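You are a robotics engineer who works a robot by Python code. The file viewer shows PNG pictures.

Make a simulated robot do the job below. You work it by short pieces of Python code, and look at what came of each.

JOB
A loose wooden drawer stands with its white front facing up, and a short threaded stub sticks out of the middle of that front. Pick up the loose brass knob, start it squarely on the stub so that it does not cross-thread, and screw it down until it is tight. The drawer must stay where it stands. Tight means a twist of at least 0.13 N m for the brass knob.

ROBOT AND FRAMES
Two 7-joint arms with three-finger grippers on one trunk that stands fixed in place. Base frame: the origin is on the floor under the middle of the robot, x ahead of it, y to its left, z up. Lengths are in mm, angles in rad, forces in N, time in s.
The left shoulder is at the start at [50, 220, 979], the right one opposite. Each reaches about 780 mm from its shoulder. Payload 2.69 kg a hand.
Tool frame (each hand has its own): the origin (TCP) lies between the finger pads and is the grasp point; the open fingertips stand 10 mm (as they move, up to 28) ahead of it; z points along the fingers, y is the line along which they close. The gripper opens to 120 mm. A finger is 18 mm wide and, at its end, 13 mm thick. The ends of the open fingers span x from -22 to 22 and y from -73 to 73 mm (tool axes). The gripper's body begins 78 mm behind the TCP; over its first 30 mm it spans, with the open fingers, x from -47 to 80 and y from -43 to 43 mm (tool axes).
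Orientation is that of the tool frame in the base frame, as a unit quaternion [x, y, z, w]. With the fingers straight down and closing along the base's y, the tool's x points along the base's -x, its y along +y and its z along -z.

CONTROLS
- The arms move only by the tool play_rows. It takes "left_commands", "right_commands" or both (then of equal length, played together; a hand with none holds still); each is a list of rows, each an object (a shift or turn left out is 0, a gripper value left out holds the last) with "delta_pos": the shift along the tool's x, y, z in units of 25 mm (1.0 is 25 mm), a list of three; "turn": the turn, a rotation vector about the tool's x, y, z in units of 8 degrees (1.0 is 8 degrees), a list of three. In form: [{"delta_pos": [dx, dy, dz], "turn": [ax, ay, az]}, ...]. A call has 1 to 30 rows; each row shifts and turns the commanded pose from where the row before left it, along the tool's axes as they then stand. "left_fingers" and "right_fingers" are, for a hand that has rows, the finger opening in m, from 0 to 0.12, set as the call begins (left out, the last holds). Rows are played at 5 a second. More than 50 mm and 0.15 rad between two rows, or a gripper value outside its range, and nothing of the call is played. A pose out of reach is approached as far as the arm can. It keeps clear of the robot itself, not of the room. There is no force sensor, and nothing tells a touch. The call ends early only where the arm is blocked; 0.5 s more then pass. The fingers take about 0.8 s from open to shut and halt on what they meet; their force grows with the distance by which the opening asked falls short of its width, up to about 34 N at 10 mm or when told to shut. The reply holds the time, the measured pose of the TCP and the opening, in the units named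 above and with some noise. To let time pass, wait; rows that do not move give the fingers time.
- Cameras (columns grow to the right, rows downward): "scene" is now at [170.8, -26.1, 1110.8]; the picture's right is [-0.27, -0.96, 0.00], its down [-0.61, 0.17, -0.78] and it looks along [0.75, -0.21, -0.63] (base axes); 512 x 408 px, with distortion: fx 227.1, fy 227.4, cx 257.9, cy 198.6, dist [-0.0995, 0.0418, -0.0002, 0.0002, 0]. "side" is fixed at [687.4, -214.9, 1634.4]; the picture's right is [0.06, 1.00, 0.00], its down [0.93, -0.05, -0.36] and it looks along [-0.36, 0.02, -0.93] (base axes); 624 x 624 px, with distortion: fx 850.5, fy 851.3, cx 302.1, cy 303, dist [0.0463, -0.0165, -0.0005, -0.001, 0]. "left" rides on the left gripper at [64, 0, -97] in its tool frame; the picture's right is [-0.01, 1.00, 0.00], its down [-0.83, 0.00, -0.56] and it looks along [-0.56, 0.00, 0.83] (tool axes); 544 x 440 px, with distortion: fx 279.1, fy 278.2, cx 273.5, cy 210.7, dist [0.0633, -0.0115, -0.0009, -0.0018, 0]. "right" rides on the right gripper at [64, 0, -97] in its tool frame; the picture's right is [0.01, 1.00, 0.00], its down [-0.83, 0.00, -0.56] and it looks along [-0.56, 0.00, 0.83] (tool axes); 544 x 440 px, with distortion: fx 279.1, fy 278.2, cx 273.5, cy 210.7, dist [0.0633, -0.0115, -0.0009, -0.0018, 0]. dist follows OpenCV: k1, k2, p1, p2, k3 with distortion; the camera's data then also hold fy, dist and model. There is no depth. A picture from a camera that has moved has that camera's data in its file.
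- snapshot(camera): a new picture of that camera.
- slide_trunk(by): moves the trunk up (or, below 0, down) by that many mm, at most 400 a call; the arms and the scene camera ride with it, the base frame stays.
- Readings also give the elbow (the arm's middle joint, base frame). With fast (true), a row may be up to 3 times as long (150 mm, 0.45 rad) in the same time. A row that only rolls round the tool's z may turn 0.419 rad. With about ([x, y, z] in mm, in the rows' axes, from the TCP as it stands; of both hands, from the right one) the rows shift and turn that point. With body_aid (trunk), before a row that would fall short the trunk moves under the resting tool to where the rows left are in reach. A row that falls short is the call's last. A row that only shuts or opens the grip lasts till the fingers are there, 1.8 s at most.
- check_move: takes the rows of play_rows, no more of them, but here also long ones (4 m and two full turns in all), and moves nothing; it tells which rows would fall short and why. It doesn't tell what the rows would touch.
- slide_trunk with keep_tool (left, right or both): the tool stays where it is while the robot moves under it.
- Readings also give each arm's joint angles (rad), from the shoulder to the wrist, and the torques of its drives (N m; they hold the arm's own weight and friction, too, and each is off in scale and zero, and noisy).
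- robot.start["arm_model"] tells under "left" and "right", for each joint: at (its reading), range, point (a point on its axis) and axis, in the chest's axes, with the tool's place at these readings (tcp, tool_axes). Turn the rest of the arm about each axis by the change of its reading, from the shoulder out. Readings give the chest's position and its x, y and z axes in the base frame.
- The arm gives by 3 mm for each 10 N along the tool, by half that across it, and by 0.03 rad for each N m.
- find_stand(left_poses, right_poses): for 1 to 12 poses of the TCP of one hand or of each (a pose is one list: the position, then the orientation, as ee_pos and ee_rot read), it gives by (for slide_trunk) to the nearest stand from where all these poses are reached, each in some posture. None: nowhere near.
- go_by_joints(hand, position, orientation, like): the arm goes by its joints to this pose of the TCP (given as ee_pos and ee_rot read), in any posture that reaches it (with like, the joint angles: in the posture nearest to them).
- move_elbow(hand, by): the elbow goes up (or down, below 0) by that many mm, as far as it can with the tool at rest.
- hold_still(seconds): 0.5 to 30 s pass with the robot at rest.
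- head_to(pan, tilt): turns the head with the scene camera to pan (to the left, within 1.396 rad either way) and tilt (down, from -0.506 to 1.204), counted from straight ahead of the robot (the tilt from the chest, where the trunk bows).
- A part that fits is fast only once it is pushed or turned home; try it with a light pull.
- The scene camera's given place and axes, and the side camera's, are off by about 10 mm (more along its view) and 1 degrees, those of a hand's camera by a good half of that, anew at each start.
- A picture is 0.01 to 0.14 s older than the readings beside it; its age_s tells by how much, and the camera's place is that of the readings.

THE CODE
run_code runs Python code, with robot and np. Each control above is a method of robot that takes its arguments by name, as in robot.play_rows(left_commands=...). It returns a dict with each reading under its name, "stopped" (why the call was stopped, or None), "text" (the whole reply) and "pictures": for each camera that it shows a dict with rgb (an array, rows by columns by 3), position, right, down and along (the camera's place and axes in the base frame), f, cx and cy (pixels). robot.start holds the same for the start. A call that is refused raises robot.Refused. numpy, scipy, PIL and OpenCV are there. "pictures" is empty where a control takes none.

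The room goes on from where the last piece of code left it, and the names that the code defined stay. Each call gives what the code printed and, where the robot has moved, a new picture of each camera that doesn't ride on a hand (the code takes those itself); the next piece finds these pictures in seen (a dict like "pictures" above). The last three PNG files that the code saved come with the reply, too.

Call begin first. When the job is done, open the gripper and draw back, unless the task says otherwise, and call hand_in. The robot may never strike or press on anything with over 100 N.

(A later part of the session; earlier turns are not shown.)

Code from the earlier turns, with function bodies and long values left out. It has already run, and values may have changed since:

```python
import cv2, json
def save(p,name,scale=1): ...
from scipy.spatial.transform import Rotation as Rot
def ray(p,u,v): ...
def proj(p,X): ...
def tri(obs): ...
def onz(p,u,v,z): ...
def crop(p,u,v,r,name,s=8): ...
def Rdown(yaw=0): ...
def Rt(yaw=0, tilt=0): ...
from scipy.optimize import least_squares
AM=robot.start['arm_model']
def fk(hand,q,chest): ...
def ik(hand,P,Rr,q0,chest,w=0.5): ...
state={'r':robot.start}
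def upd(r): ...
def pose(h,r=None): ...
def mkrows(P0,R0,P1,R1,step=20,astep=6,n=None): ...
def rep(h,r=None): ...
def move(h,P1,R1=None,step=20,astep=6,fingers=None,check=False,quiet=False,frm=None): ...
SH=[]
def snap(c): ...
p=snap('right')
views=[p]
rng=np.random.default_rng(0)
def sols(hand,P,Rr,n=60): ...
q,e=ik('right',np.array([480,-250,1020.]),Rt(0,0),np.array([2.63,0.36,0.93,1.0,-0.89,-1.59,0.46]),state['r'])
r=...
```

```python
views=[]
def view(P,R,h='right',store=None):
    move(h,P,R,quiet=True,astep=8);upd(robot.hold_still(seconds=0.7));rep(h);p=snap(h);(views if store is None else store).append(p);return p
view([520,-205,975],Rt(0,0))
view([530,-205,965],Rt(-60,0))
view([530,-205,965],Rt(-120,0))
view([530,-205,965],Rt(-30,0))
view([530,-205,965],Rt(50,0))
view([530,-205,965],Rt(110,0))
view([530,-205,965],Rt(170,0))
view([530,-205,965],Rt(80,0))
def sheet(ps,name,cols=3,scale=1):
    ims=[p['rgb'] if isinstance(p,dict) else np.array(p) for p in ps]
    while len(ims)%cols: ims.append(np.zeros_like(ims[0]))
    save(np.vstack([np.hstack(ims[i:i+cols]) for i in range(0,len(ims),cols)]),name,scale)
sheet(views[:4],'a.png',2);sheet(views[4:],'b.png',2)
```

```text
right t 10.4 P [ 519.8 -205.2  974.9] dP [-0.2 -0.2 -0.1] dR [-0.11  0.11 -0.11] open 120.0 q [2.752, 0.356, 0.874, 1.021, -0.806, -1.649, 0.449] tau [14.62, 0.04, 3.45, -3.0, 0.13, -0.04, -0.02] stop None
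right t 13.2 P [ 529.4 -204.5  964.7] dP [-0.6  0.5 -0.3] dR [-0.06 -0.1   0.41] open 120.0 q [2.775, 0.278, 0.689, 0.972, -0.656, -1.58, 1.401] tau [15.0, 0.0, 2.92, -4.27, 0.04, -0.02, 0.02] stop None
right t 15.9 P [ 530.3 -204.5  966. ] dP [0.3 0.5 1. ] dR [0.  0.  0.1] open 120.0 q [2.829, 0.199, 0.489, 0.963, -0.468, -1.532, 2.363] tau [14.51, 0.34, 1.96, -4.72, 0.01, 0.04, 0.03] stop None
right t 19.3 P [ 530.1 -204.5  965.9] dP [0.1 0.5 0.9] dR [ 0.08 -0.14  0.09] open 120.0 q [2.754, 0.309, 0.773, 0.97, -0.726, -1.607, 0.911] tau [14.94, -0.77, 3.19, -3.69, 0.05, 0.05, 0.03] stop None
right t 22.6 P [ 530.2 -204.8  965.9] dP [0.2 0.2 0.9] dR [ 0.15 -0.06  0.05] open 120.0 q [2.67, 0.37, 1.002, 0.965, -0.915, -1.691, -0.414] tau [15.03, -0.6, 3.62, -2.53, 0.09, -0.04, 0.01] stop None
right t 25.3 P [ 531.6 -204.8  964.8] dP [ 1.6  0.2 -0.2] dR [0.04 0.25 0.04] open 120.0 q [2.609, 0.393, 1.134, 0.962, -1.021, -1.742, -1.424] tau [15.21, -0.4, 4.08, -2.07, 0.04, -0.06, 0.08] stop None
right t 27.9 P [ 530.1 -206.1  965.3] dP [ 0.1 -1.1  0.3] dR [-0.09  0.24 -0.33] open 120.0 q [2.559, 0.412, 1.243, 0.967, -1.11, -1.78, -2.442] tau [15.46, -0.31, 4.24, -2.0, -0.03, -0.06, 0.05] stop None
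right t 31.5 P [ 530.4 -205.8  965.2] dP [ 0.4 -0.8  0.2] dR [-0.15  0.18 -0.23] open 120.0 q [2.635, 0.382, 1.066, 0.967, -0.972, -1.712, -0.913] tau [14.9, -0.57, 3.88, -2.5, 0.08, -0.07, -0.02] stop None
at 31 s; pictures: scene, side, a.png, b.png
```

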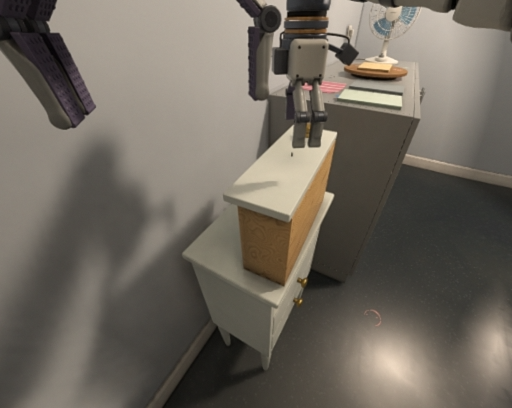

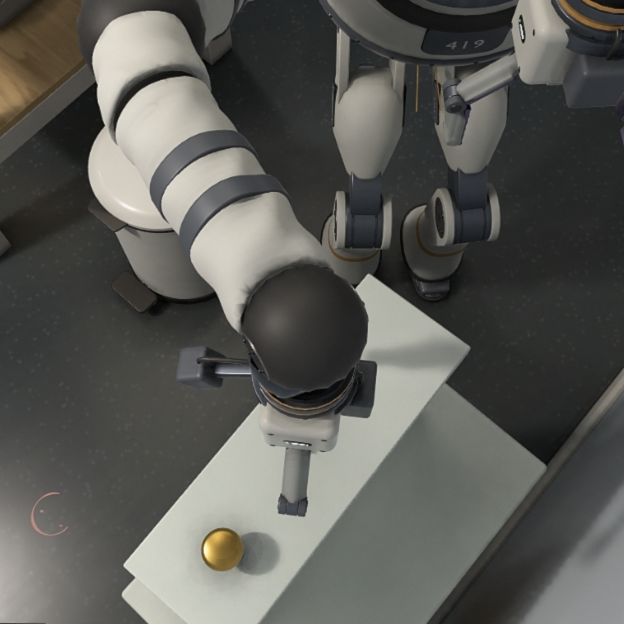

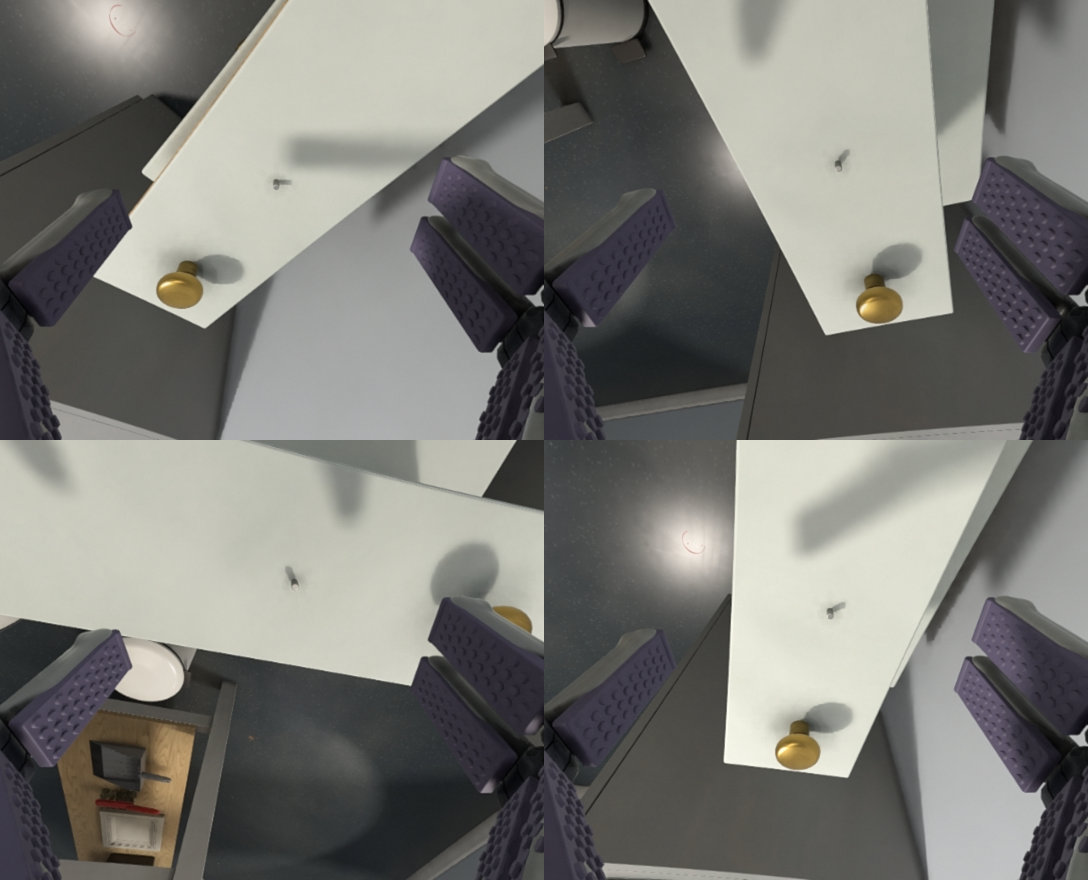

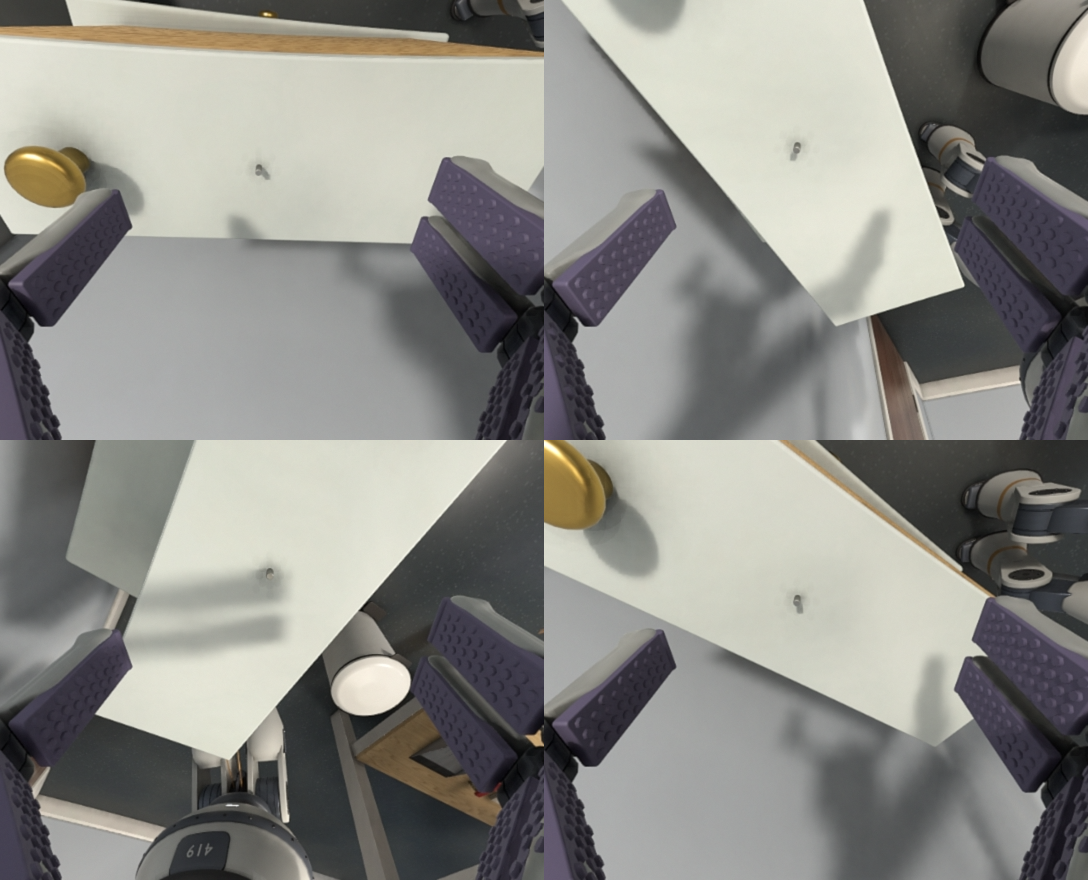

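```python
view([530,-205,965],Rt(0,0))
view([560,-240,975],Rt(-20,25))
view([590,-270,975],Rt(-5,25))
view([470,-190,1000],Rt(-10,25))
view([500,-190,945],Rt(-20,-10))
sheet(views[8:],'a.png',3)
ims=[]
for p in views:
    u,v=proj(p,[540,-203,897])[0];u=int(u);v=int(v);p['sc']=(u-16,v-16)
    im=np.array(crop(p,u,v,16,None,10));cv2.putText(im,f"{len(ims)}: {u-16},{v-16}",(3,15),0,.5,(255,0,0));ims.append(im)
sheet(ims,'b.png',4)
```

```text
right t 34.7 P [ 530.4 -206.   965.4] dP [ 0.4 -1.   0.4] dR [ 0.    0.11 -0.23] open 120.0 q [2.71, 0.337, 0.885, 0.96, -0.82, -1.651, 0.426] tau [14.85, -0.23, 3.24, -3.41, 0.12, -0.02, 0.02] stop None
right t 36.8 P [ 561.6 -239.4  976.1] dP [1.6 0.6 1.1] dR [ 0.12 -0.1   0.22] open 120.0 q [2.894, 0.496, 0.822, 1.396, -1.164, -1.264, 0.997] tau [13.5, -1.82, 4.44, -3.79, -0.38, 0.38, 0.01] stop None
right t 38.6 P [ 589.9 -270.6  975.6] dP [-0.1 -0.6  0.6] dR [-0.14  0.02 -0.2 ] open 120.0 q [2.761, 0.585, 0.942, 1.234, -1.199, -1.271, 0.593] tau [14.05, -2.47, 4.85, -3.07, -0.24, 0.53, 0.05] stop None
right t 41.4 P [ 470.3 -190.3 1000. ] dP [ 0.3 -0.3  0. ] dR [ 0.01  0.08 -0.1 ] open 120.0 q [2.756, 0.719, 1.375, 1.777, -1.382, -1.597, 1.192] tau [11.26, -1.51, 5.45, -2.54, -0.49, 0.25, 0.0] stop None
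right t 43.6 P [ 500.4 -189.7  943.9] dP [ 0.4  0.3 -1.1] dR [0.13 0.11 0.1 ] open 120.0 q [2.499, 0.426, 1.288, 0.993, -1.021, -1.859, 0.92] tau [15.28, 0.19, 4.49, -1.34, 0.28, -0.12, 0.01] stop None
at 44 s; pictures: scene, side, a.png, b.png
```

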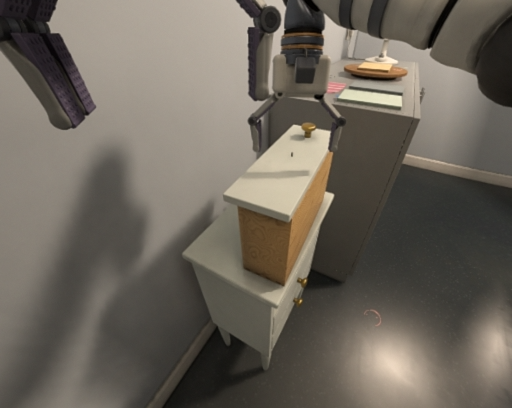

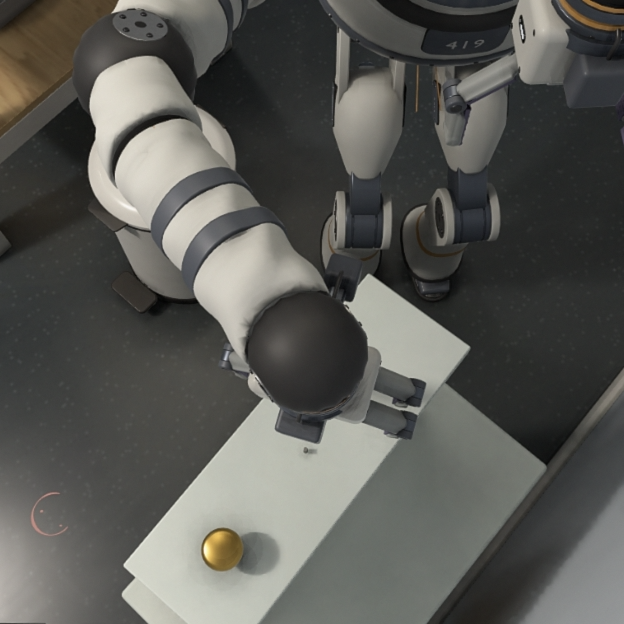

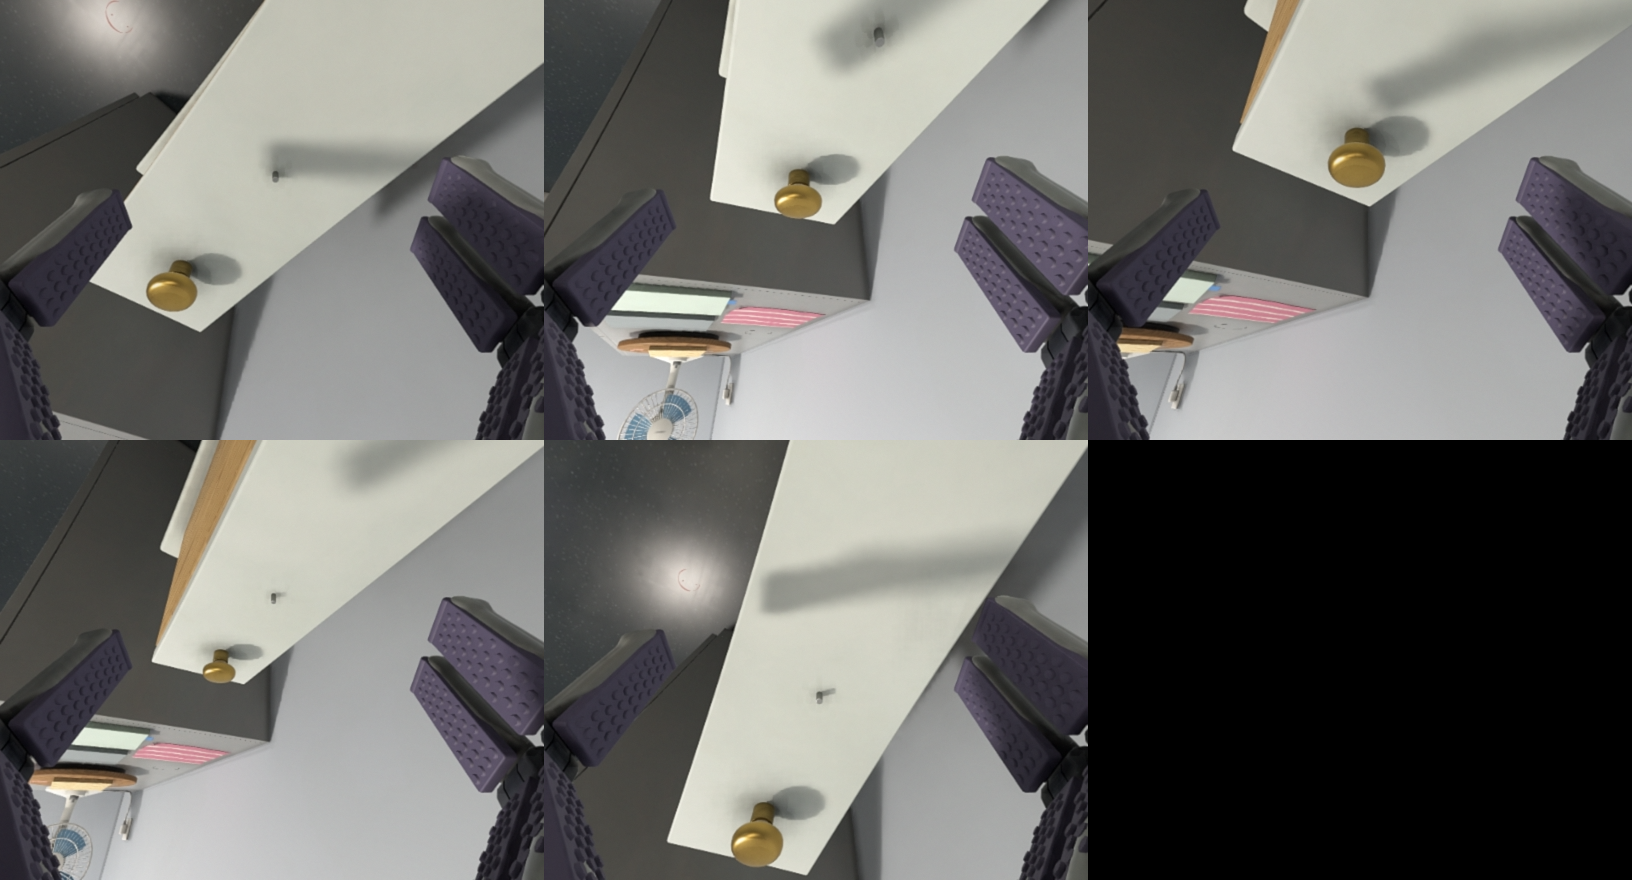

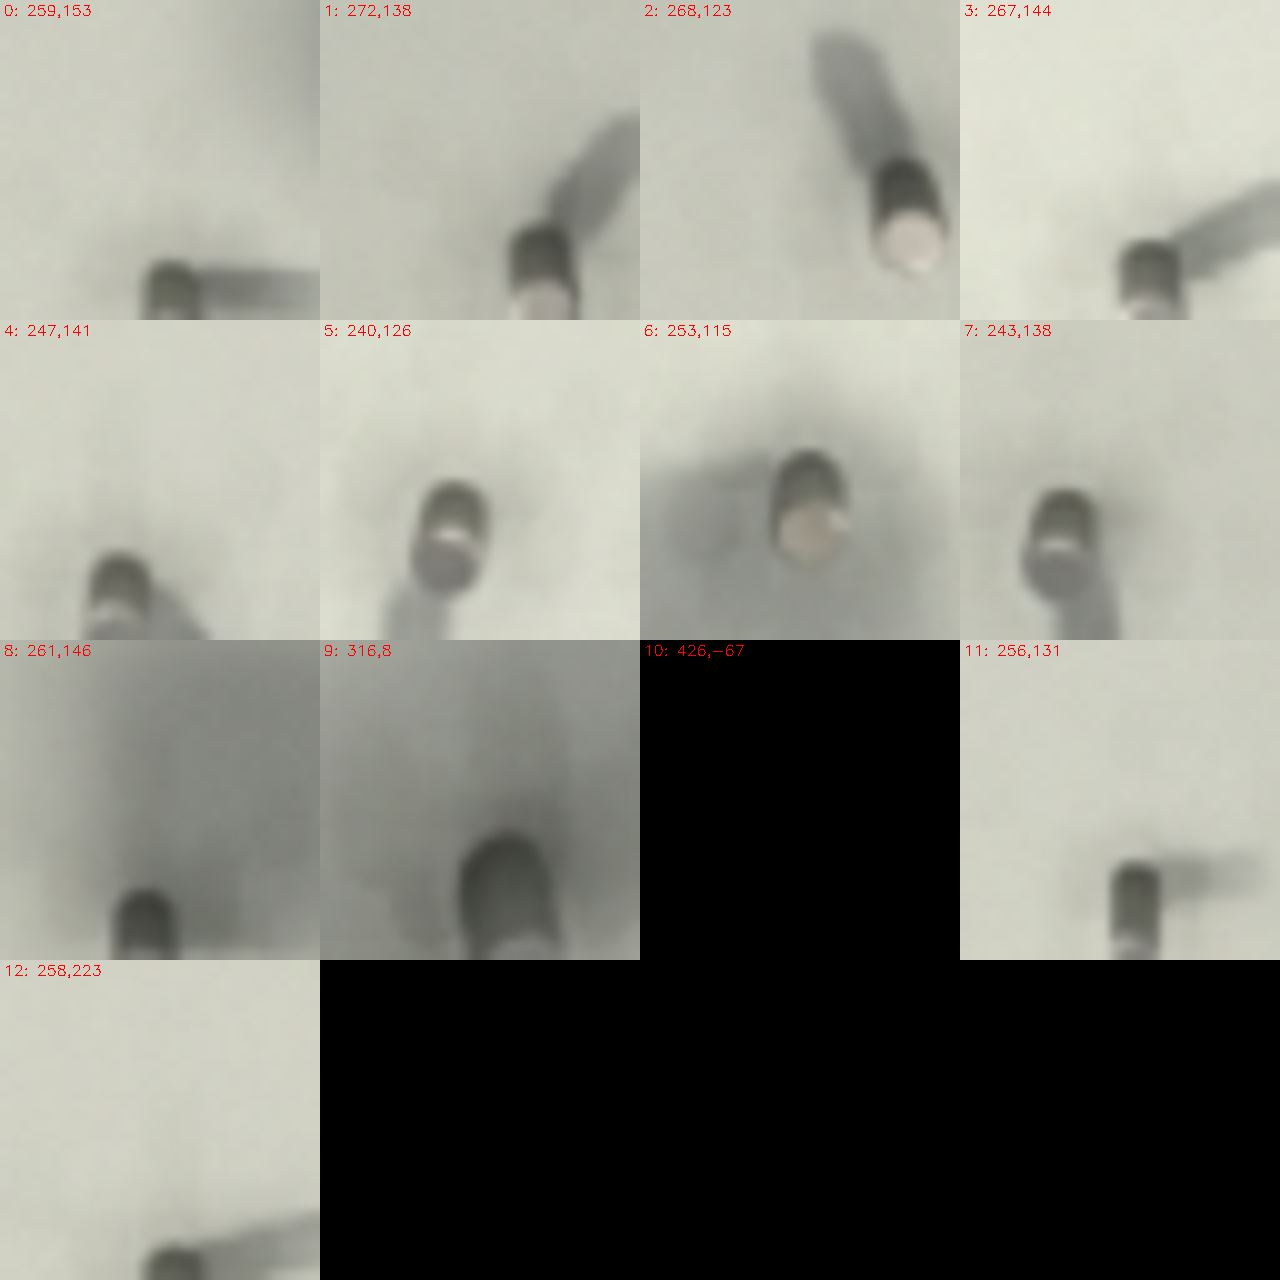

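```python
sc=[(276,184),(294,165),(294,142),(286,172),(259,169),(253,148),(270,134),(253,161),(275,176),(335,36),None,(273,158),(275,257)]
ims=[]
for i,(p,c) in enumerate(zip(views,sc)):
    if c is None: continue
    u,v=c
    im=np.array(crop(p,u,v,12,None,12));cv2.putText(im,f"{i}: {u-12},{v-12}",(3,15),0,.5,(255,0,0));ims.append(im)
sheet(ims,'b.png',4)
def brass(p):
    a=p['rgb'].astype(float);return (a[...,0]-a[...,2])/(a.sum(2)+30)
ims=[]
for i in (0,1,3,4,8,9,10,11,12):
    p=views[i];m=(brass(p)>0.16).astype(np.uint8)
    u,v=proj(p,[622,-275,918])[0]
    n,lab,stt,cen=cv2.connectedComponentsWithStats(m)
    k=min([j for j in range(1,n) if stt[j,4]>200],key=lambda j:np.hypot(*(cen[j]-[u,v])))
    p['kc']=cen[k];print(i,cen[k].round(1),stt[k])
    ims.append(np.array(crop(p,int(cen[k][0]),int(cen[k][1]),45,None,4)))
sheet(ims,'a.png',3)
```

```text
0 [180.7 286.7] [ 157  262   45   45 1383]
1 [334.4 301.1] [ 313  275   45   47 1400]
3 [254.  307.8] [ 232  282   43   47 1328]
4 [ 47.3 174.9] [   5  147   83   60 3752]
8 [173. 288.] [ 147  261   49   49 1623]
9 [254.  196.3] [ 231  170   46   47 1363]
10 [268.5 160.7] [ 241  129   55   57 2138]
11 [219.4 227.7] [204 210  30  31 572]
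12 [214.1 398. ] [ 188  363   50   62 1974]
at 44 s; pictures: b.png, a.png
```

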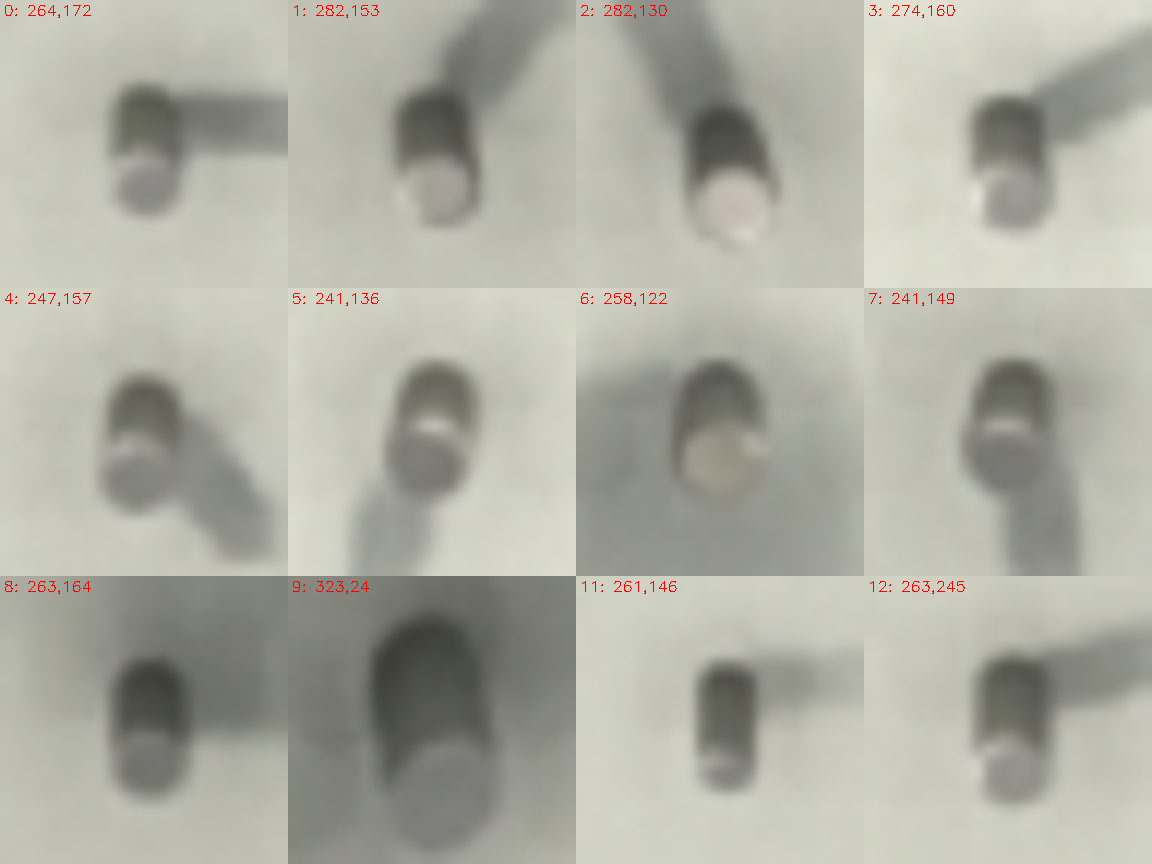

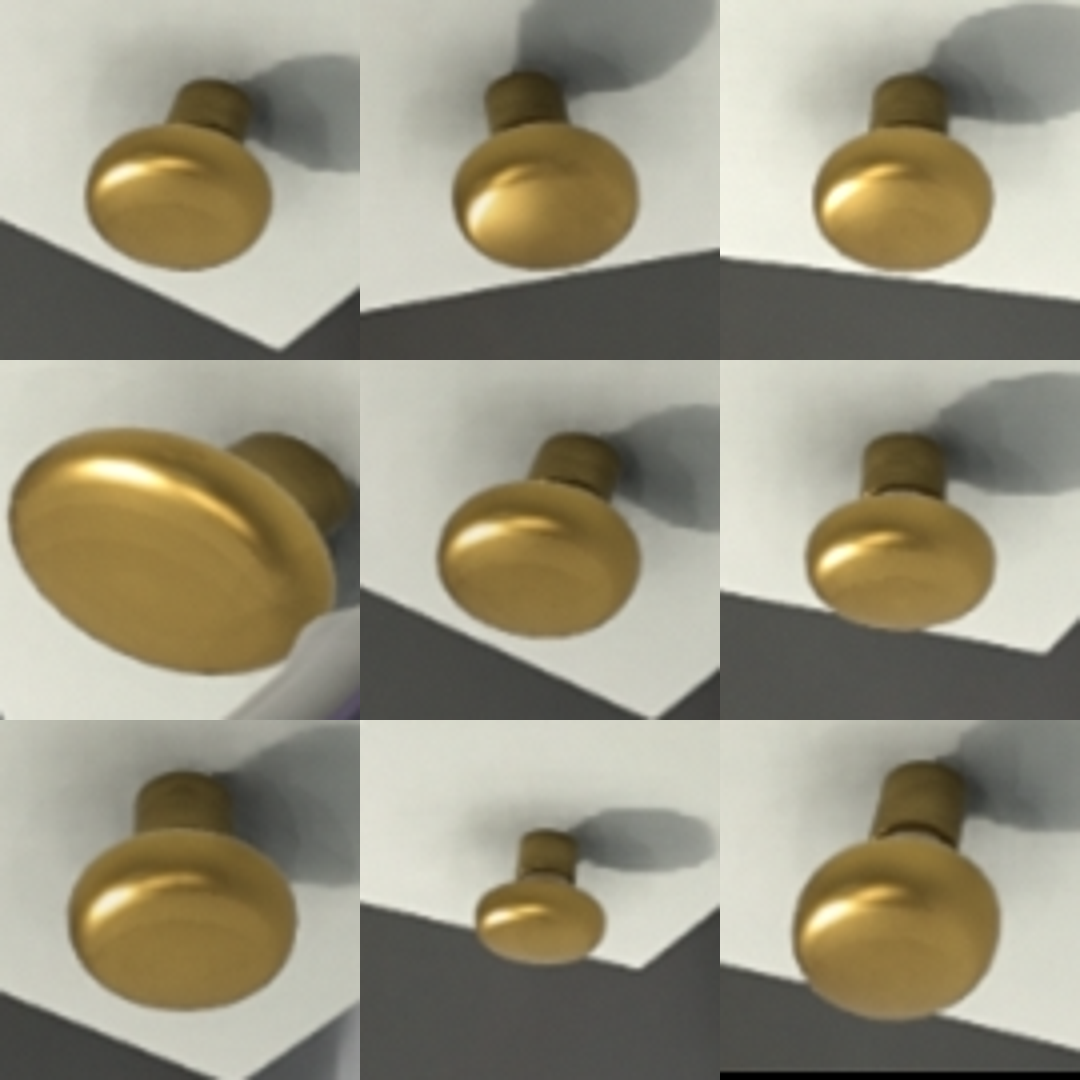

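```python
marks={0:((147,186),(145,112)),1:((150,192),(144,121)),2:((157,204),(148,138)),3:((149,196),(144,126)),4:((138,189),(145,120)),5:((139,171),(149,107)),6:((145,173),(143,110)),7:((141,169),(149,104)),8:((150,189),(149,114)),9:((153,219),(136,96)),11:((151,194),(150,106)),12:((149,194),(150,109))}
OB=[]
for i,(t,b) in marks.items():
    o=np.array(sc[i])-12
    OB.append((i,'tip',o+np.array(t)/12-.5,.3));OB.append((i,'base',o+np.array(b)/12-.5,.4))
cs={0:{'c4':(205,328)},1:{'c3':(282,335),'c4':(408,313)},3:{'c3':(180,322),'c4':(306,337)},5:{'c1':(292,326),'c2':(420,287)},6:{'c2':(232,319)},7:{'c1':(391,306)},8:{'c4':(200,332)},9:{'c3':(167,199),'c4':(290,224),'g':(327,300)},10:{'c3':(145,151),'c4':(281,206),'g':(281,297)},11:{'c3':(152,221),'c4':(244,244),'g':(271,301)},12:{'c3':(123,401),'c4':(263,435)}}
def subpix(p,c,w=5):
    g=cv2.cvtColor(p['rgb'],cv2.COLOR_RGB2GRAY)
    return cv2.cornerSubPix(g,np.array([[c]],np.float32)-.5,(w,w),(-1,-1),(3,50,.001))[0,0].astype(float)
for i,d in cs.items():
    for k,c in d.items():
        s=subpix(views[i],c,4 if i==12 else 5)
        if np.linalg.norm(s-c+.5)>2: print('far',i,k,s,c);s=np.array(c)-.5
        OB.append((i,k,s,.6 if k!='g' else 1))
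def outline(p,c,thr=0.11):
    b=cv2.resize(brass(p).astype(np.float32),None,fx=4,fy=4,interpolation=cv2.INTER_CUBIC)
    m=(b>thr).astype(np.uint8);cn=cv2.findContours(m,cv2.RETR_EXTERNAL,cv2.CHAIN_APPROX_NONE)[0]
    cn=[x for x in cn if len(x)>100]
    x=max(cn,key=lambda x:cv2.pointPolygonTest(x,(float(c[0]*4),float(c[1]*4)),True))
    return (x[:,0]+.5)/4-.5
def headfit(pts):
    # drop the stem (upper part), robust ellipse
    c=pts.mean(0);e=cv2.fitEllipse(pts[pts[:,1]>np.percentile(pts[:,1],38)].astype(np.float32))
    for it in range(6):
        (x,y),(a,b),an=e;an=np.radians(an);d=pts-[x,y]
        u=d@[np.cos(an),np.sin(an)];v=d@[-np.sin(an),np.cos(an)]
        res=(np.hypot(u/(a/2),v/(b/2))-1)*min(a,b)/2
        e=cv2.fitEllipse(pts[np.abs(res)<(1.5 if it<3 else .7)].astype(np.float32))
    return e
for i in (0,1,3,8,9,10,11,12):
    e=headfit(outline(views[i],views[i]['kc']));print(i,np.round(e[0],1),np.round(e[1],1));OB.append((i,'knob',np.array(e[0]),.5))
def corr(p,x):
    A=np.array([p['right'],p['down'],p['along']]).T
    U,_,Vt=np.linalg.svd(A);A=U@Vt
    B=A@Rot.from_rotvec(x[3:6]).as_matrix();q=dict(p)
    q['position']=p['position']+A@x[:3];q['right'],q['down'],q['along']=B.T
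    return q
names=['tip','base','c1','c2','c3','c4','g','knob']
X0=np.array([[540,-203,900],[540,-203,892],[454,-50,892],[375,-133,892],[626,-358,892],[697,-271,892],[988,-295,904],[620,-275,920]],float)
nv=len(views)
def res(x):
    X=x[6:6+3*len(names)].reshape(-1,3);dv=x[6+3*len(names):].reshape(nv,6);r=[]
    cams=[corr(views[i],x[:6]+dv[i]) for i in range(nv)]
    for i,k,uv,s in OB: r+=list((proj(cams[i],X[names.index(k)])[0]-uv)/s)
    return np.r_[r,x[:3]/6,x[3:6]/.012,(dv[:,:3]/.3).ravel(),(dv[:,3:]/.001).ravel()]
s=least_squares(res,np.r_[np.zeros(6),X0.ravel(),np.zeros(6*nv)],loss='soft_l1',x_scale='jac')
HE={'right':s.x[:6]};print('he',s.x[:3].round(2),np.degrees(s.x[3:6]).round(2),'cost',s.cost,len(OB))
cov=np.linalg.inv(s.jac.T@s.jac);sd=np.sqrt(np.diag(cov));print(sd[:3].round(2),np.degrees(sd[3:6]).round(2))
PT={}
for j,k in enumerate(names): PT[k]=s.x[6+3*j:9+3*j];print(k,PT[k].round(2),sd[6+3*j:9+3*j].round(2))
print([(o[0],o[1],(s.fun[2*j:2*j+2]*o[3]).round(1).tolist()) for j,o in enumerate(OB)])
```

```text
far 3 c4 [303.309021   337.35696411] (306, 337)
0 [179.2 289.7] [35.7 45.8]
1 [334.8 304.6] [36.1 45.9]
3 [253.3 311.3] [35.3 44.2]
8 [171.3 291.2] [38.5 49.9]
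9 [253.5 200.8] [33.4 46.7]
10 [268.1 164.3] [45.1 56.3]
11 [218.4 231.8] [20.  32.3]
12 [212.6 403.3] [44.7 51.2]
he [ 1.34 -4.5   8.34] [ 0.26 -0.65  0.52] cost 36.32676270162365 53
[0.47 0.79 0.72] [0.26 0.17 0.21]
tip [ 543.18 -204.06  903.97] [0.23 0.18 1.52]
base [ 543.31 -204.    895.73] [0.23 0.19 1.62]
c1 [459.42 -51.56 897.09] [2.24 5.72 4.65]
c2 [ 379.82 -134.91  894.88] [3.01 1.67 3.18]
c3 [ 628.05 -361.6   894.34] [1.87 1.65 2.37]
c4 [ 706.86 -275.44  894.4 ] [2.26 0.79 2.38]
g [1018.64 -301.96  895.48] [22.75  3.81  6.54]
knob [ 622.27 -276.66  919.24] [1.12 0.52 1.65]
[(0, 'tip', [-0.1, -0.5]), (0, 'base', [0.2, -0.1]), (1, 'tip', [0.1, -0.0]), (1, 'base', [0.0, 0.1]), (2, 'tip', [-0.1, 0.1]), (2, 'base', [-0.1, 0.2]), (3, 'tip', [0.0, 0.0]), (3, 'base', [0.2, -0.0]), (4, 'tip', [-0.1, -0.1]), (4, 'base', [-0.1, -0.1]), (5, 'tip', [-0.0, 0.0]), (5, 'base', [-0.2, 0.1]), (6, 'tip', [-0.0, -0.2]), (6, 'base', [0.2, -0.0]), (7, 'tip', [0.1, 0.1]), (7, 'base', [0.1, 0.0]), (8, 'tip', [-0.0, -0.2]), (8, 'base', [0.2, 0.1]), (9, 'tip', [0.1, -0.0]), (9, 'base', [-0.4, 0.0]), (11, 'tip', [-0.1, 0.1]), (11, 'base', [0.0, -0.2]), (12, 'tip', [0.1, 0.4]), (12, 'base', [0.1, 0.0]), (0, 'c4', [-0.3, 0.4]), (1, 'c3', [0.0, 0.0]), (1, 'c4', [0.2, 0.1]), (3, 'c3', [0.1, 0.1]), (3, 'c4', [-1.7, 0.9]), (5, 'c1', [0.0, -0.4]), (5, 'c2', [-0.1, -0.5]), (6, 'c2', [-0.2, 0.6]), (7, 'c1', [0.0, 0.3]), (8, 'c4', [0.1, 0.1]), (9, 'c3', [0.3, -0.4]), (9, 'c4', [0.1, -0.5]), (9, 'g', [-0.1, 0.0]), (10, 'c3', [0.1, 0.2]), (10, 'c4', [0.3, -0.7]), (10, 'g', [-0.0, -0.3]), (11, 'c3', [-0.2, 0.2]), (11, 'c4', [0.2, -0.2]), (11, 'g', [0.1, 0.4]), (12, 'c3', [-0.4, -0.2]), (12, 'c4', [0.1, -0.2]), (0, 'knob', [-0.4, 0.3]), (1, 'knob', [-0.5, 0.0]), (3, 'knob', [0.0, 0.0]), (8, 'knob', [0.3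, 0.0]), (9, 'knob', [0.2, -0.2]), (10, 'knob', [-0.1, 0.5]), (11, 'knob', [0.0, 0.2]), (12, 'knob', [0.1, -0.8])]
at 44 s; pictures: none, as the robot has not moved
```

```python
Z=[{'delta_pos':[0,0,0],'turn':[0,0,0]}]
def grip(h,mm,n=6):
    r=upd(robot.play_rows(**{h+'_commands':Z*n,h+'_fingers':mm/1000}));return r
move('right',[520,-205,975],Rt(0,0))
FV={120:snap('right')}
for o in (55,35):
    grip('right',o);rep('right');FV[o]=snap('right')
save(FV[120],'a.png',2);save(FV[35],'b.png',2)
def leftpose(dist,a=138,zc=925,pitch=12,side=1,off=15):
    # camera at dist from stub along heading a; stub 'off' deg from tool z
    c=np.r_[PT['tip'][:2]+dist*np.array([np.cos(np.radians(a)),np.sin(np.radians(a))]),zc]
    h=np.radians(a-180+side*off);pt=np.radians(pitch)
    z=np.array([np.cos(h)*np.cos(pt),np.sin(h)*np.cos(pt),np.sin(pt)]);x=side*np.array([-np.sin(h),np.cos(h),0]);y=np.cross(z,x)
    return c-64*x+97*z,Rot.from_matrix(np.array([x,y,z]).T)
for side in (1,-1):
    P,R=leftpose(220,side=side);print(side,P.round(0))
    for m,q,e in sols('left',P,R,40)[:8]: print(round(m,2),q.round(2),e.round(0),fk('left',q,state['r'])[2][5].round(0))
```

```text
right t 44.8 P [ 520.6 -204.2  975.3] dP [0.6 0.8 0.3] dR [-0.11 -0.11  0.  ] open 120.0 q [2.573, 0.44, 1.293, 1.018, -1.131, -1.812, 0.56] tau [15.18, -0.27, 4.25, -1.77, 0.07, 0.04, 0.03] stop None
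right t 46.9 P [ 520.9 -204.5  974.9] dP [ 0.9  0.5 -0.1] dR [-0.11 -0.11  0.  ] open 55.2 q [2.573, 0.44, 1.292, 1.018, -1.131, -1.81, 0.559] tau [15.15, -0.59, 3.89, -1.45, 0.06, -0.01, 0.03] stop None
right t 48.7 P [ 520.9 -204.5  974.9] dP [ 0.9  0.5 -0.1] dR [-0.11 -0.11  0.  ] open 35.3 q [2.573, 0.44, 1.292, 1.018, -1.131, -1.81, 0.559] tau [15.09, -0.39, 4.32, -1.57, 0.06, -0.03, -0.01] stop None
1 [ 435. -157.  945.]
0.38 [ 1.4   0.01  1.73  2.01  2.48 -1.32 -0.33] [290. 194. 816.] [243. -59. 899.]
0.37 [ 1.24 -0.03  1.85  2.01  2.42 -1.21 -0.47] [262. 184. 783.] [243. -59. 899.]
0.37 [ 1.22 -0.03  1.86  2.01  2.42 -1.19 -0.49] [259. 183. 779.] [243. -59. 899.]
0.3 [ 2.19 -0.1   1.16  2.01 -0.19  1.7  -2.69] [ 335.  165. 1020.] [243. -59. 899.]
0.3 [ 1.03 -0.1   1.99  2.01  2.37 -1.05 -0.66] [219. 165. 749.] [243. -59. 899.]
0.3 [ 1.03 -0.1   1.99  2.01  2.37 -1.05 -0.67] [218. 164. 748.] [243. -59. 899.]
0.29 [ 2.17 -0.09  1.17  2.01 -0.21  1.69 -2.71] [ 336.  167. 1016.] [243. -59. 899.]
0.28 [ 0.98 -0.13  2.02  2.01 -0.78  1.01  2.43] [207. 158. 743.] [243. -59. 899.]
-1 [ 485. -102.  945.]
0.54 [ 2.28  0.38  0.97  1.97 -0.87  0.9   1.01] [ 324.  307. 1038.] [368.  79. 899.]
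0.54 [ 1.74  0.53  1.6   1.97 -0.74  0.49  0.42] [306. 342. 909.] [368.  79. 899.]
0.54 [ 1.64  0.52  1.71  1.97 -0.65  0.44  0.27] [299. 341. 887.] [368.  79. 899.]
0.54 [ 1.49  0.49  1.88  1.97 -0.45  0.36 -0.04] [288. 334. 854.] [368.  79. 899.]
0.54 [ 1.43  0.47  1.95  1.97 -0.33  0.34 -0.21] [282. 329. 840.] [368.  79. 899.]
0.54 [ 1.42  0.47  1.97  1.97 -0.3   0.33 -0.25] [281. 328. 837.] [368.  79. 899.]
0.54 [ 1.4   0.46  1.99  1.97 -0.26  0.33 -0.3 ] [279. 326. 834.] [368.  79. 899.]
0.54 [ 2.31  0.36  0.93  1.97  2.27 -0.93 -2.1 ] [ 324.  301. 1047.] [368.  79. 899.]
at 49 s; pictures: scene, side, a.png, b.png
```

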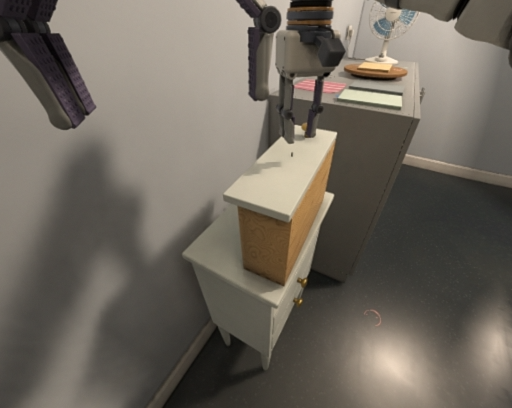

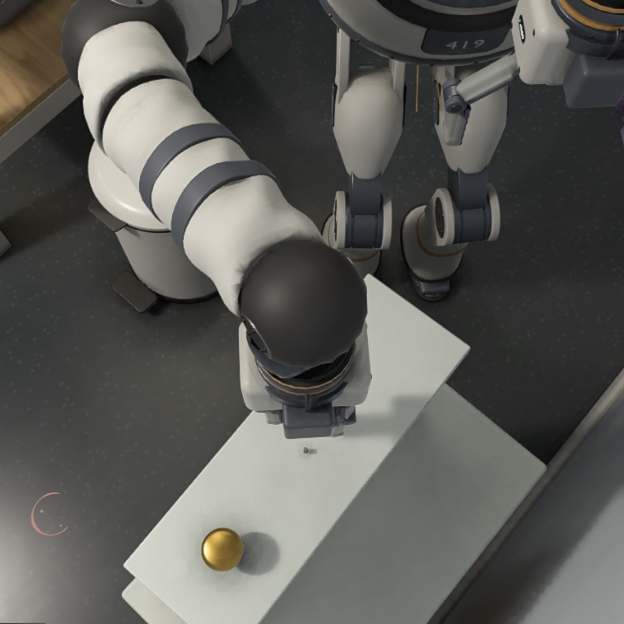

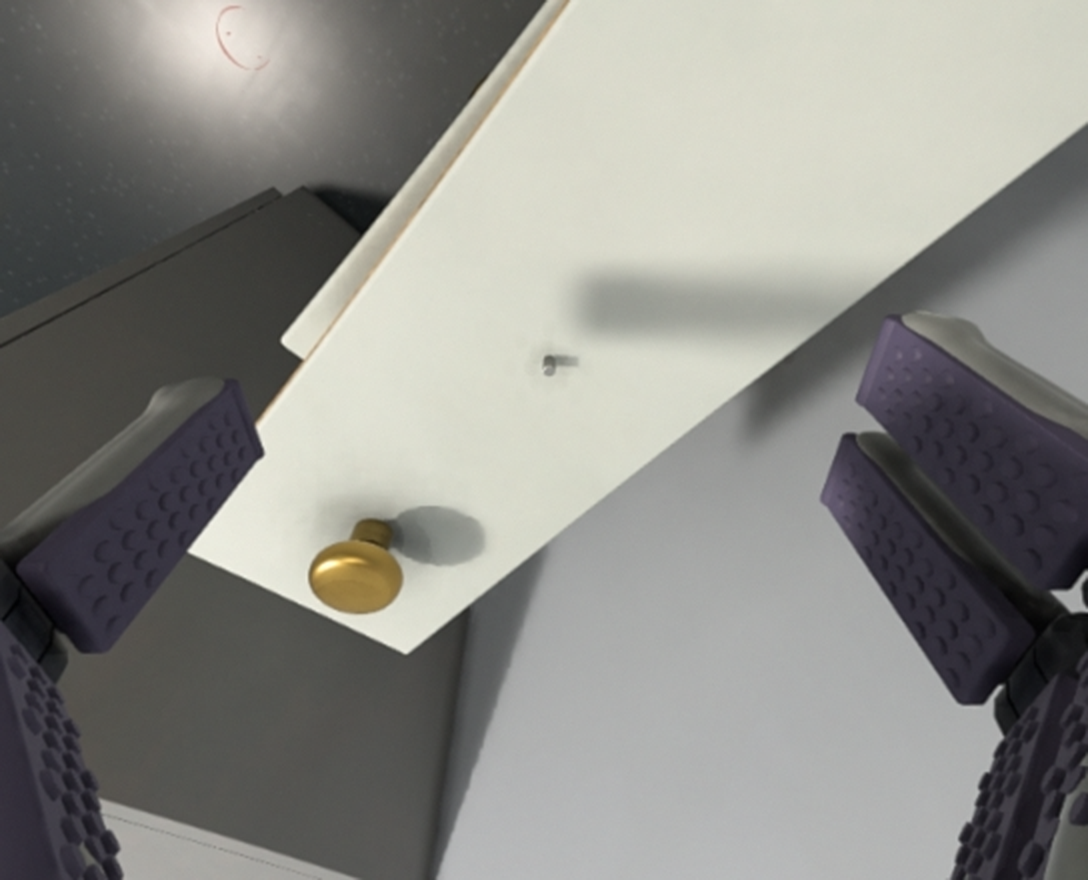

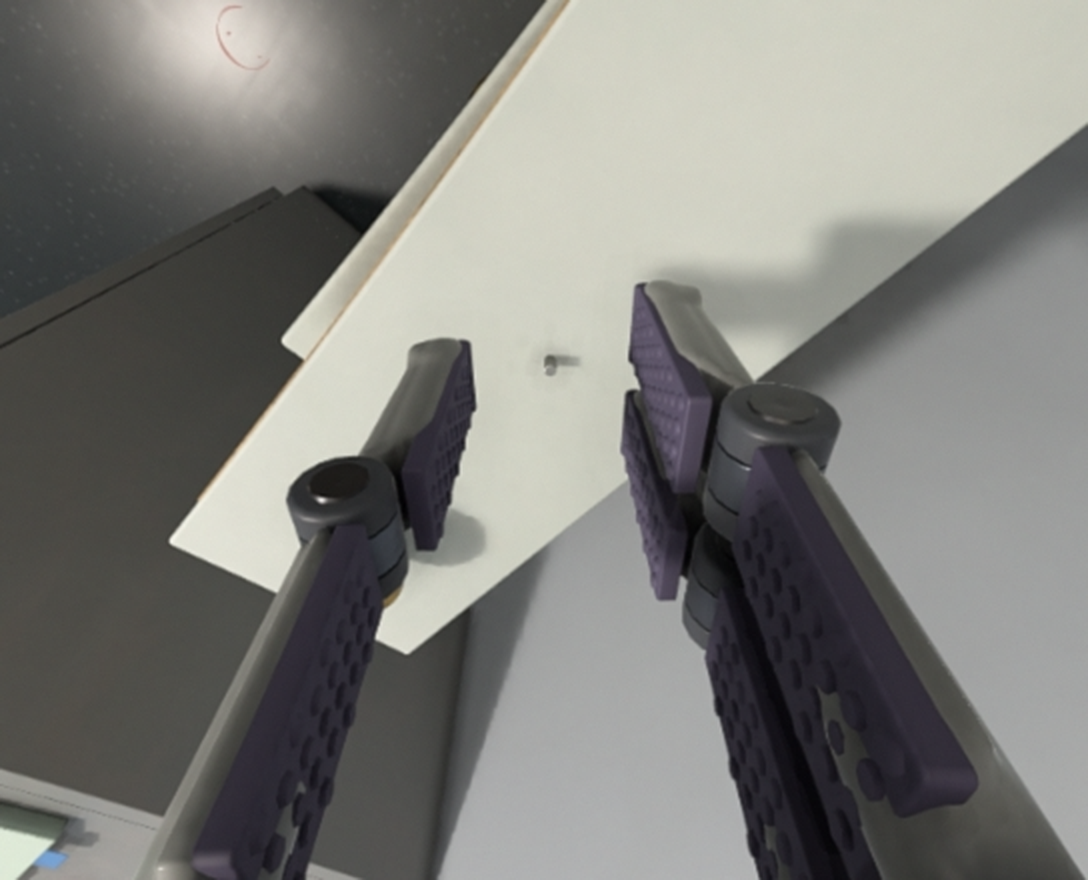

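```python
def camtool(h):
    # mean nominal camera pose in tool frame, then corrected
    ps=[p for p in SH if p['cam']==h] 
    Pp=[];A=[]
    for p in ps:
        P,R=pose(h,p['read']);Pp.append(R.inv().apply(p['position']-P));A.append(R.inv().apply(np.array([p['right'],p['down'],p['along']])))
    q=dict(ps[0]);q['position']=np.mean(Pp,0);q['right'],q['down'],q['along']=np.mean(A,0)
    return q
NT={'right':camtool('right')};print({k:NT['right'][k].round(4) for k in('position','right','down','along')})
CT=corr(NT['right'],HE['right']);print(CT['position'])
def ony(p,u,v,y):
    o,d=ray(p,u,v);return (o+d*(y-o[1])/d[1]).round(1)
for nm,c in (('nom',NT['right']),('cal',CT)):
    print(nm)
    for (u,v,y) in [(236,380,-60),(264,455,-60),(105,650,-60),(887,318,60),(856,401,60),(841,435,60),(820,499,60),(960,702,60),(470,343,-17.6),(476,408,-17.6),(436,548,-17.6),(636,287,17.6),(629,358,17.6),(626,394,17.6),(621,450,17.6),(657,597,17.6)]:
        print((u,v),ony(c,u/2-.5,v/2-.5,y))
```

```text
{'position': array([ 6.33173e+01,  2.07000e-02, -9.71106e+01]), 'right': array([4.1e-03, 1.0e+00, 1.0e-04]), 'down': array([-0.8314,  0.0034, -0.5556]), 'along': array([-0.5556,  0.0022,  0.8314])}
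[ 62.4335991    1.36103925 -87.67254252]
nom
(236, 380) [  8.7 -60.   -1.1]
(264, 455) [ -9.8 -60.   -0.7]
(105, 650) [ -6.9 -60.  -48.5]
(887, 318) [23.1 60.  -3.3]
(856, 401) [ 5.9 60.  -3.4]
(841, 435) [-2.7 60.  -2.7]
(820, 499) [-19.3  60.   -3.5]
(960, 702) [-16.7  60.  -50.1]
(470, 343) [  7.2 -17.6  19.5]
(476, 408) [-11.1 -17.6  20.5]
(436, 548) [ -3.4 -17.6 -33.7]
(636, 287) [24.  17.6 10.1]
(629, 358) [ 8.3 17.6 10.2]
(626, 394) [-0.3 17.6  9.6]
(621, 450) [-15.5  17.6   9.1]
(657, 597) [ -9.2  17.6 -38.5]
cal
(236, 380) [  9.  -60.    8.6]
(264, 455) [ -9.3 -60.    8.7]
(105, 650) [ -6.9 -60.  -38.9]
(887, 318) [22. 60.  6.]
(856, 401) [ 4.8 60.   6.3]
(841, 435) [-3.9 60.   7.3]
(820, 499) [-20.9  60.    7. ]
(960, 702) [-18.2  60.  -40. ]
(470, 343) [  7.  -17.6  29.4]
(476, 408) [-10.4 -17.6  28.9]
(436, 548) [ -4.2 -17.6 -23.6]
(636, 287) [24.2 17.6 17.8]
(629, 358) [ 8.  17.6 19.3]
(626, 394) [-1.  17.6 19.5]
(621, 450) [-17.2  17.6  20.4]
(657, 597) [ -9.7  17.6 -28.9]
at 49 s; pictures: none, as the robot has not moved
```

```python
def wallc(p): return (725-p[0]-p[1])/2**.5
for a,side,dist in ((150,-1,220),(150,-1,290),(165,-1,220),(125,1,220),(125,1,290)):
    P,R=leftpose(dist,a=a,side=side,zc=930);print(a,side,dist,P.round(0))
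    ss=[x for x in sols('left',P,R,50) if x[0]>.15]
    ss.sort(key=lambda x:-x[2][2])
    for m,q,e in ss[::max(1,len(ss)//7)]: print('  ',round(m,2),q.round(2),e.round(0),round(wallc(e)),fk('left',q,state['r'])[2][5].round(0))
```

```text
150 -1 220 [ 465. -116.  950.]
   0.42 [ 2.41  0.16  0.89  2.1  -0.48  1.29  0.85] [ 326.  244. 1078.] 110 [313.  37. 904.]
   0.26 [ 2.12  0.33  1.19  2.1   2.61 -1.12 -2.62] [ 334.  289. 1000.] 72 [313.  37. 904.]
   0.42 [ 2.11  0.33  1.19  2.1  -0.54  1.11  0.51] [334. 289. 998.] 72 [313.  37. 904.]
   0.26 [ 2.08  0.34  1.22  2.1   2.6  -1.1  -2.66] [334. 292. 991.] 70 [313.  37. 904.]
   0.42 [ 1.76  0.4   1.54  2.1  -0.53  0.93  0.15] [321. 307. 911.] 69 [313.  37. 904.]
   0.42 [ 1.67  0.4   1.63  2.1  -0.51  0.89  0.05] [314. 306. 888.] 74 [313.  37. 904.]
   0.42 [ 1.23  0.28  2.07  2.1  -0.31  0.69 -0.55] [262. 275. 788.] 132 [313.  37. 904.]
   0.24 [ 0.97  0.09  2.32  2.1  -0.06  0.63 -1.09] [214. 226. 739.] 201 [313.  37. 904.]
   0.21 [ 0.94  0.06  2.35  2.1  -0.01  0.63 -1.17] [206. 218. 734.] 213 [313.  37. 904.]
   0.19 [ 0.92  0.04  2.38  2.1   0.02  0.63 -1.23] [201. 212. 731.] 221 [313.  37. 904.]
150 -1 290 [404. -81. 950.]
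165 -1 220 [ 445. -139.  950.]
   0.23 [ 2.51 -0.17  0.93  2.07 -0.02  1.66  0.84] [ 307.  147. 1101.] 192 [258. -31. 904.]
   0.4 [ 2.2   0.01  1.15  2.07 -0.25  1.6   0.46] [ 339.  197. 1024.] 134 [258. -31. 904.]
   0.44 [ 2.07  0.06  1.24  2.07 -0.33  1.56  0.32] [343. 211. 990.] 121 [258. -31. 904.]
   0.44 [ 1.64  0.13  1.59  2.07 -0.53  1.36 -0.11] [322. 230. 873.] 123 [258. -31. 904.]
   0.44 [ 1.33  0.09  1.83  2.07 -0.62  1.18 -0.4 ] [281. 218. 801.] 160 [258. -31. 904.]
   0.44 [ 1.19  0.04  1.94  2.07 -0.64  1.09 -0.54] [255. 205. 773.] 187 [258. -31. 904.]
   0.37 [ 1.03 -0.03  2.06  2.07 -0.65  0.97 -0.72] [221. 185. 747.] 225 [258. -31. 904.]
   0.32 [ 0.94 -0.08  2.12  2.07 -0.64  0.91 -0.82] [201. 172. 735.] 250 [258. -31. 904.]
125 1 220 [ 449. -134.  950.]
   0.28 [ 2.6  -0.12  0.79  2.11 -0.21  1.52 -2.11] [ 301.  164. 1122.] 184 [283.   5. 904.]
   0.41 [ 2.32  0.1   1.02  2.11 -0.36  1.41 -2.48] [ 334.  224. 1054.] 118 [283.   5. 904.]
   0.41 [ 2.3   0.11  1.04  2.11 -0.37  1.4  -2.51] [ 335.  228. 1048.] 115 [283.   5. 904.]
   0.19 [ 1.93  0.25  1.36  2.11  2.67 -1.23  0.24] [338. 265. 951.] 86 [283.   5. 904.]
   0.19 [ 1.92  0.25  1.37  2.11  2.67 -1.23  0.24] [337. 266. 949.] 86 [283.   5. 904.]
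   0.2 [ 1.9   0.26  1.38  2.11  2.66 -1.22  0.22] [337. 267. 944.] 86 [283.   5. 904.]
   0.23 [ 1.65  0.27  1.62  2.11  2.64 -1.09 -0.04] [319. 271. 879.] 95 [283.   5. 904.]
   0.18 [ 1.22  0.17  2.    2.11  2.68 -0.87 -0.53] [262. 245. 781.] 154 [283.   5. 904.]
   0.3 [ 0.9  -0.03  2.27  2.11 -0.28  0.72  2.08] [194. 189. 728.] 242 [283.   5. 904.]
   0.24 [ 0.82 -0.1   2.33  2.11 -0.21  0.69  1.92] [174. 171. 721.] 269 [283.   5. 904.]
125 1 290 [408. -77. 950.]
at 49 s; pictures: none, as the robot has not moved
```

```python
Rg=Rt(-8,22)
K0=PT['knob'].copy()
Pg=K0-Rg.apply([0,0.5,16])
print(Pg)
print(move('right',Pg+[0,0,45],Rg,check=True))
move('right',Pg+[0,0,45],Rg,fingers=62,step=15);upd(robot.hold_still(seconds=.6));rep('right')
p=snap('right');pc=corr(p,HE['right']);uv=proj(pc,K0)[0];e=headfit(outline(p,uv));print(uv,e)
save(p,'a.png',2)
```

```text
[ 616.26462587 -276.31683557  934.07901361]
every row is in reach
right t 50.8 P [ 616.5 -275.2  979.9] dP [0.2 1.1 0.8] dR [ 0.09  0.03 -0.28] open 61.9 q [2.566, 0.497, 1.225, 0.911, -1.342, -1.473, 0.51] tau [15.98, -1.08, 4.15, -1.75, -0.28, 0.54, 0.07] stop None
right t 51.4 P [ 616.6 -275.4  979.7] dP [0.3 0.9 0.6] dR [-0.05 -0.08 -0.19] open 61.9 q [2.566, 0.499, 1.225, 0.913, -1.342, -1.471, 0.511] tau [15.75, -1.38, 4.14, -1.56, -0.16, 0.44, 0.03] stop None
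[273.91930543 130.56927072] ((274.1183776855469, 128.0615234375), (58.564823150634766, 63.875370025634766), 88.66683959960938)
at 51 s; pictures: scene, side, a.png
```

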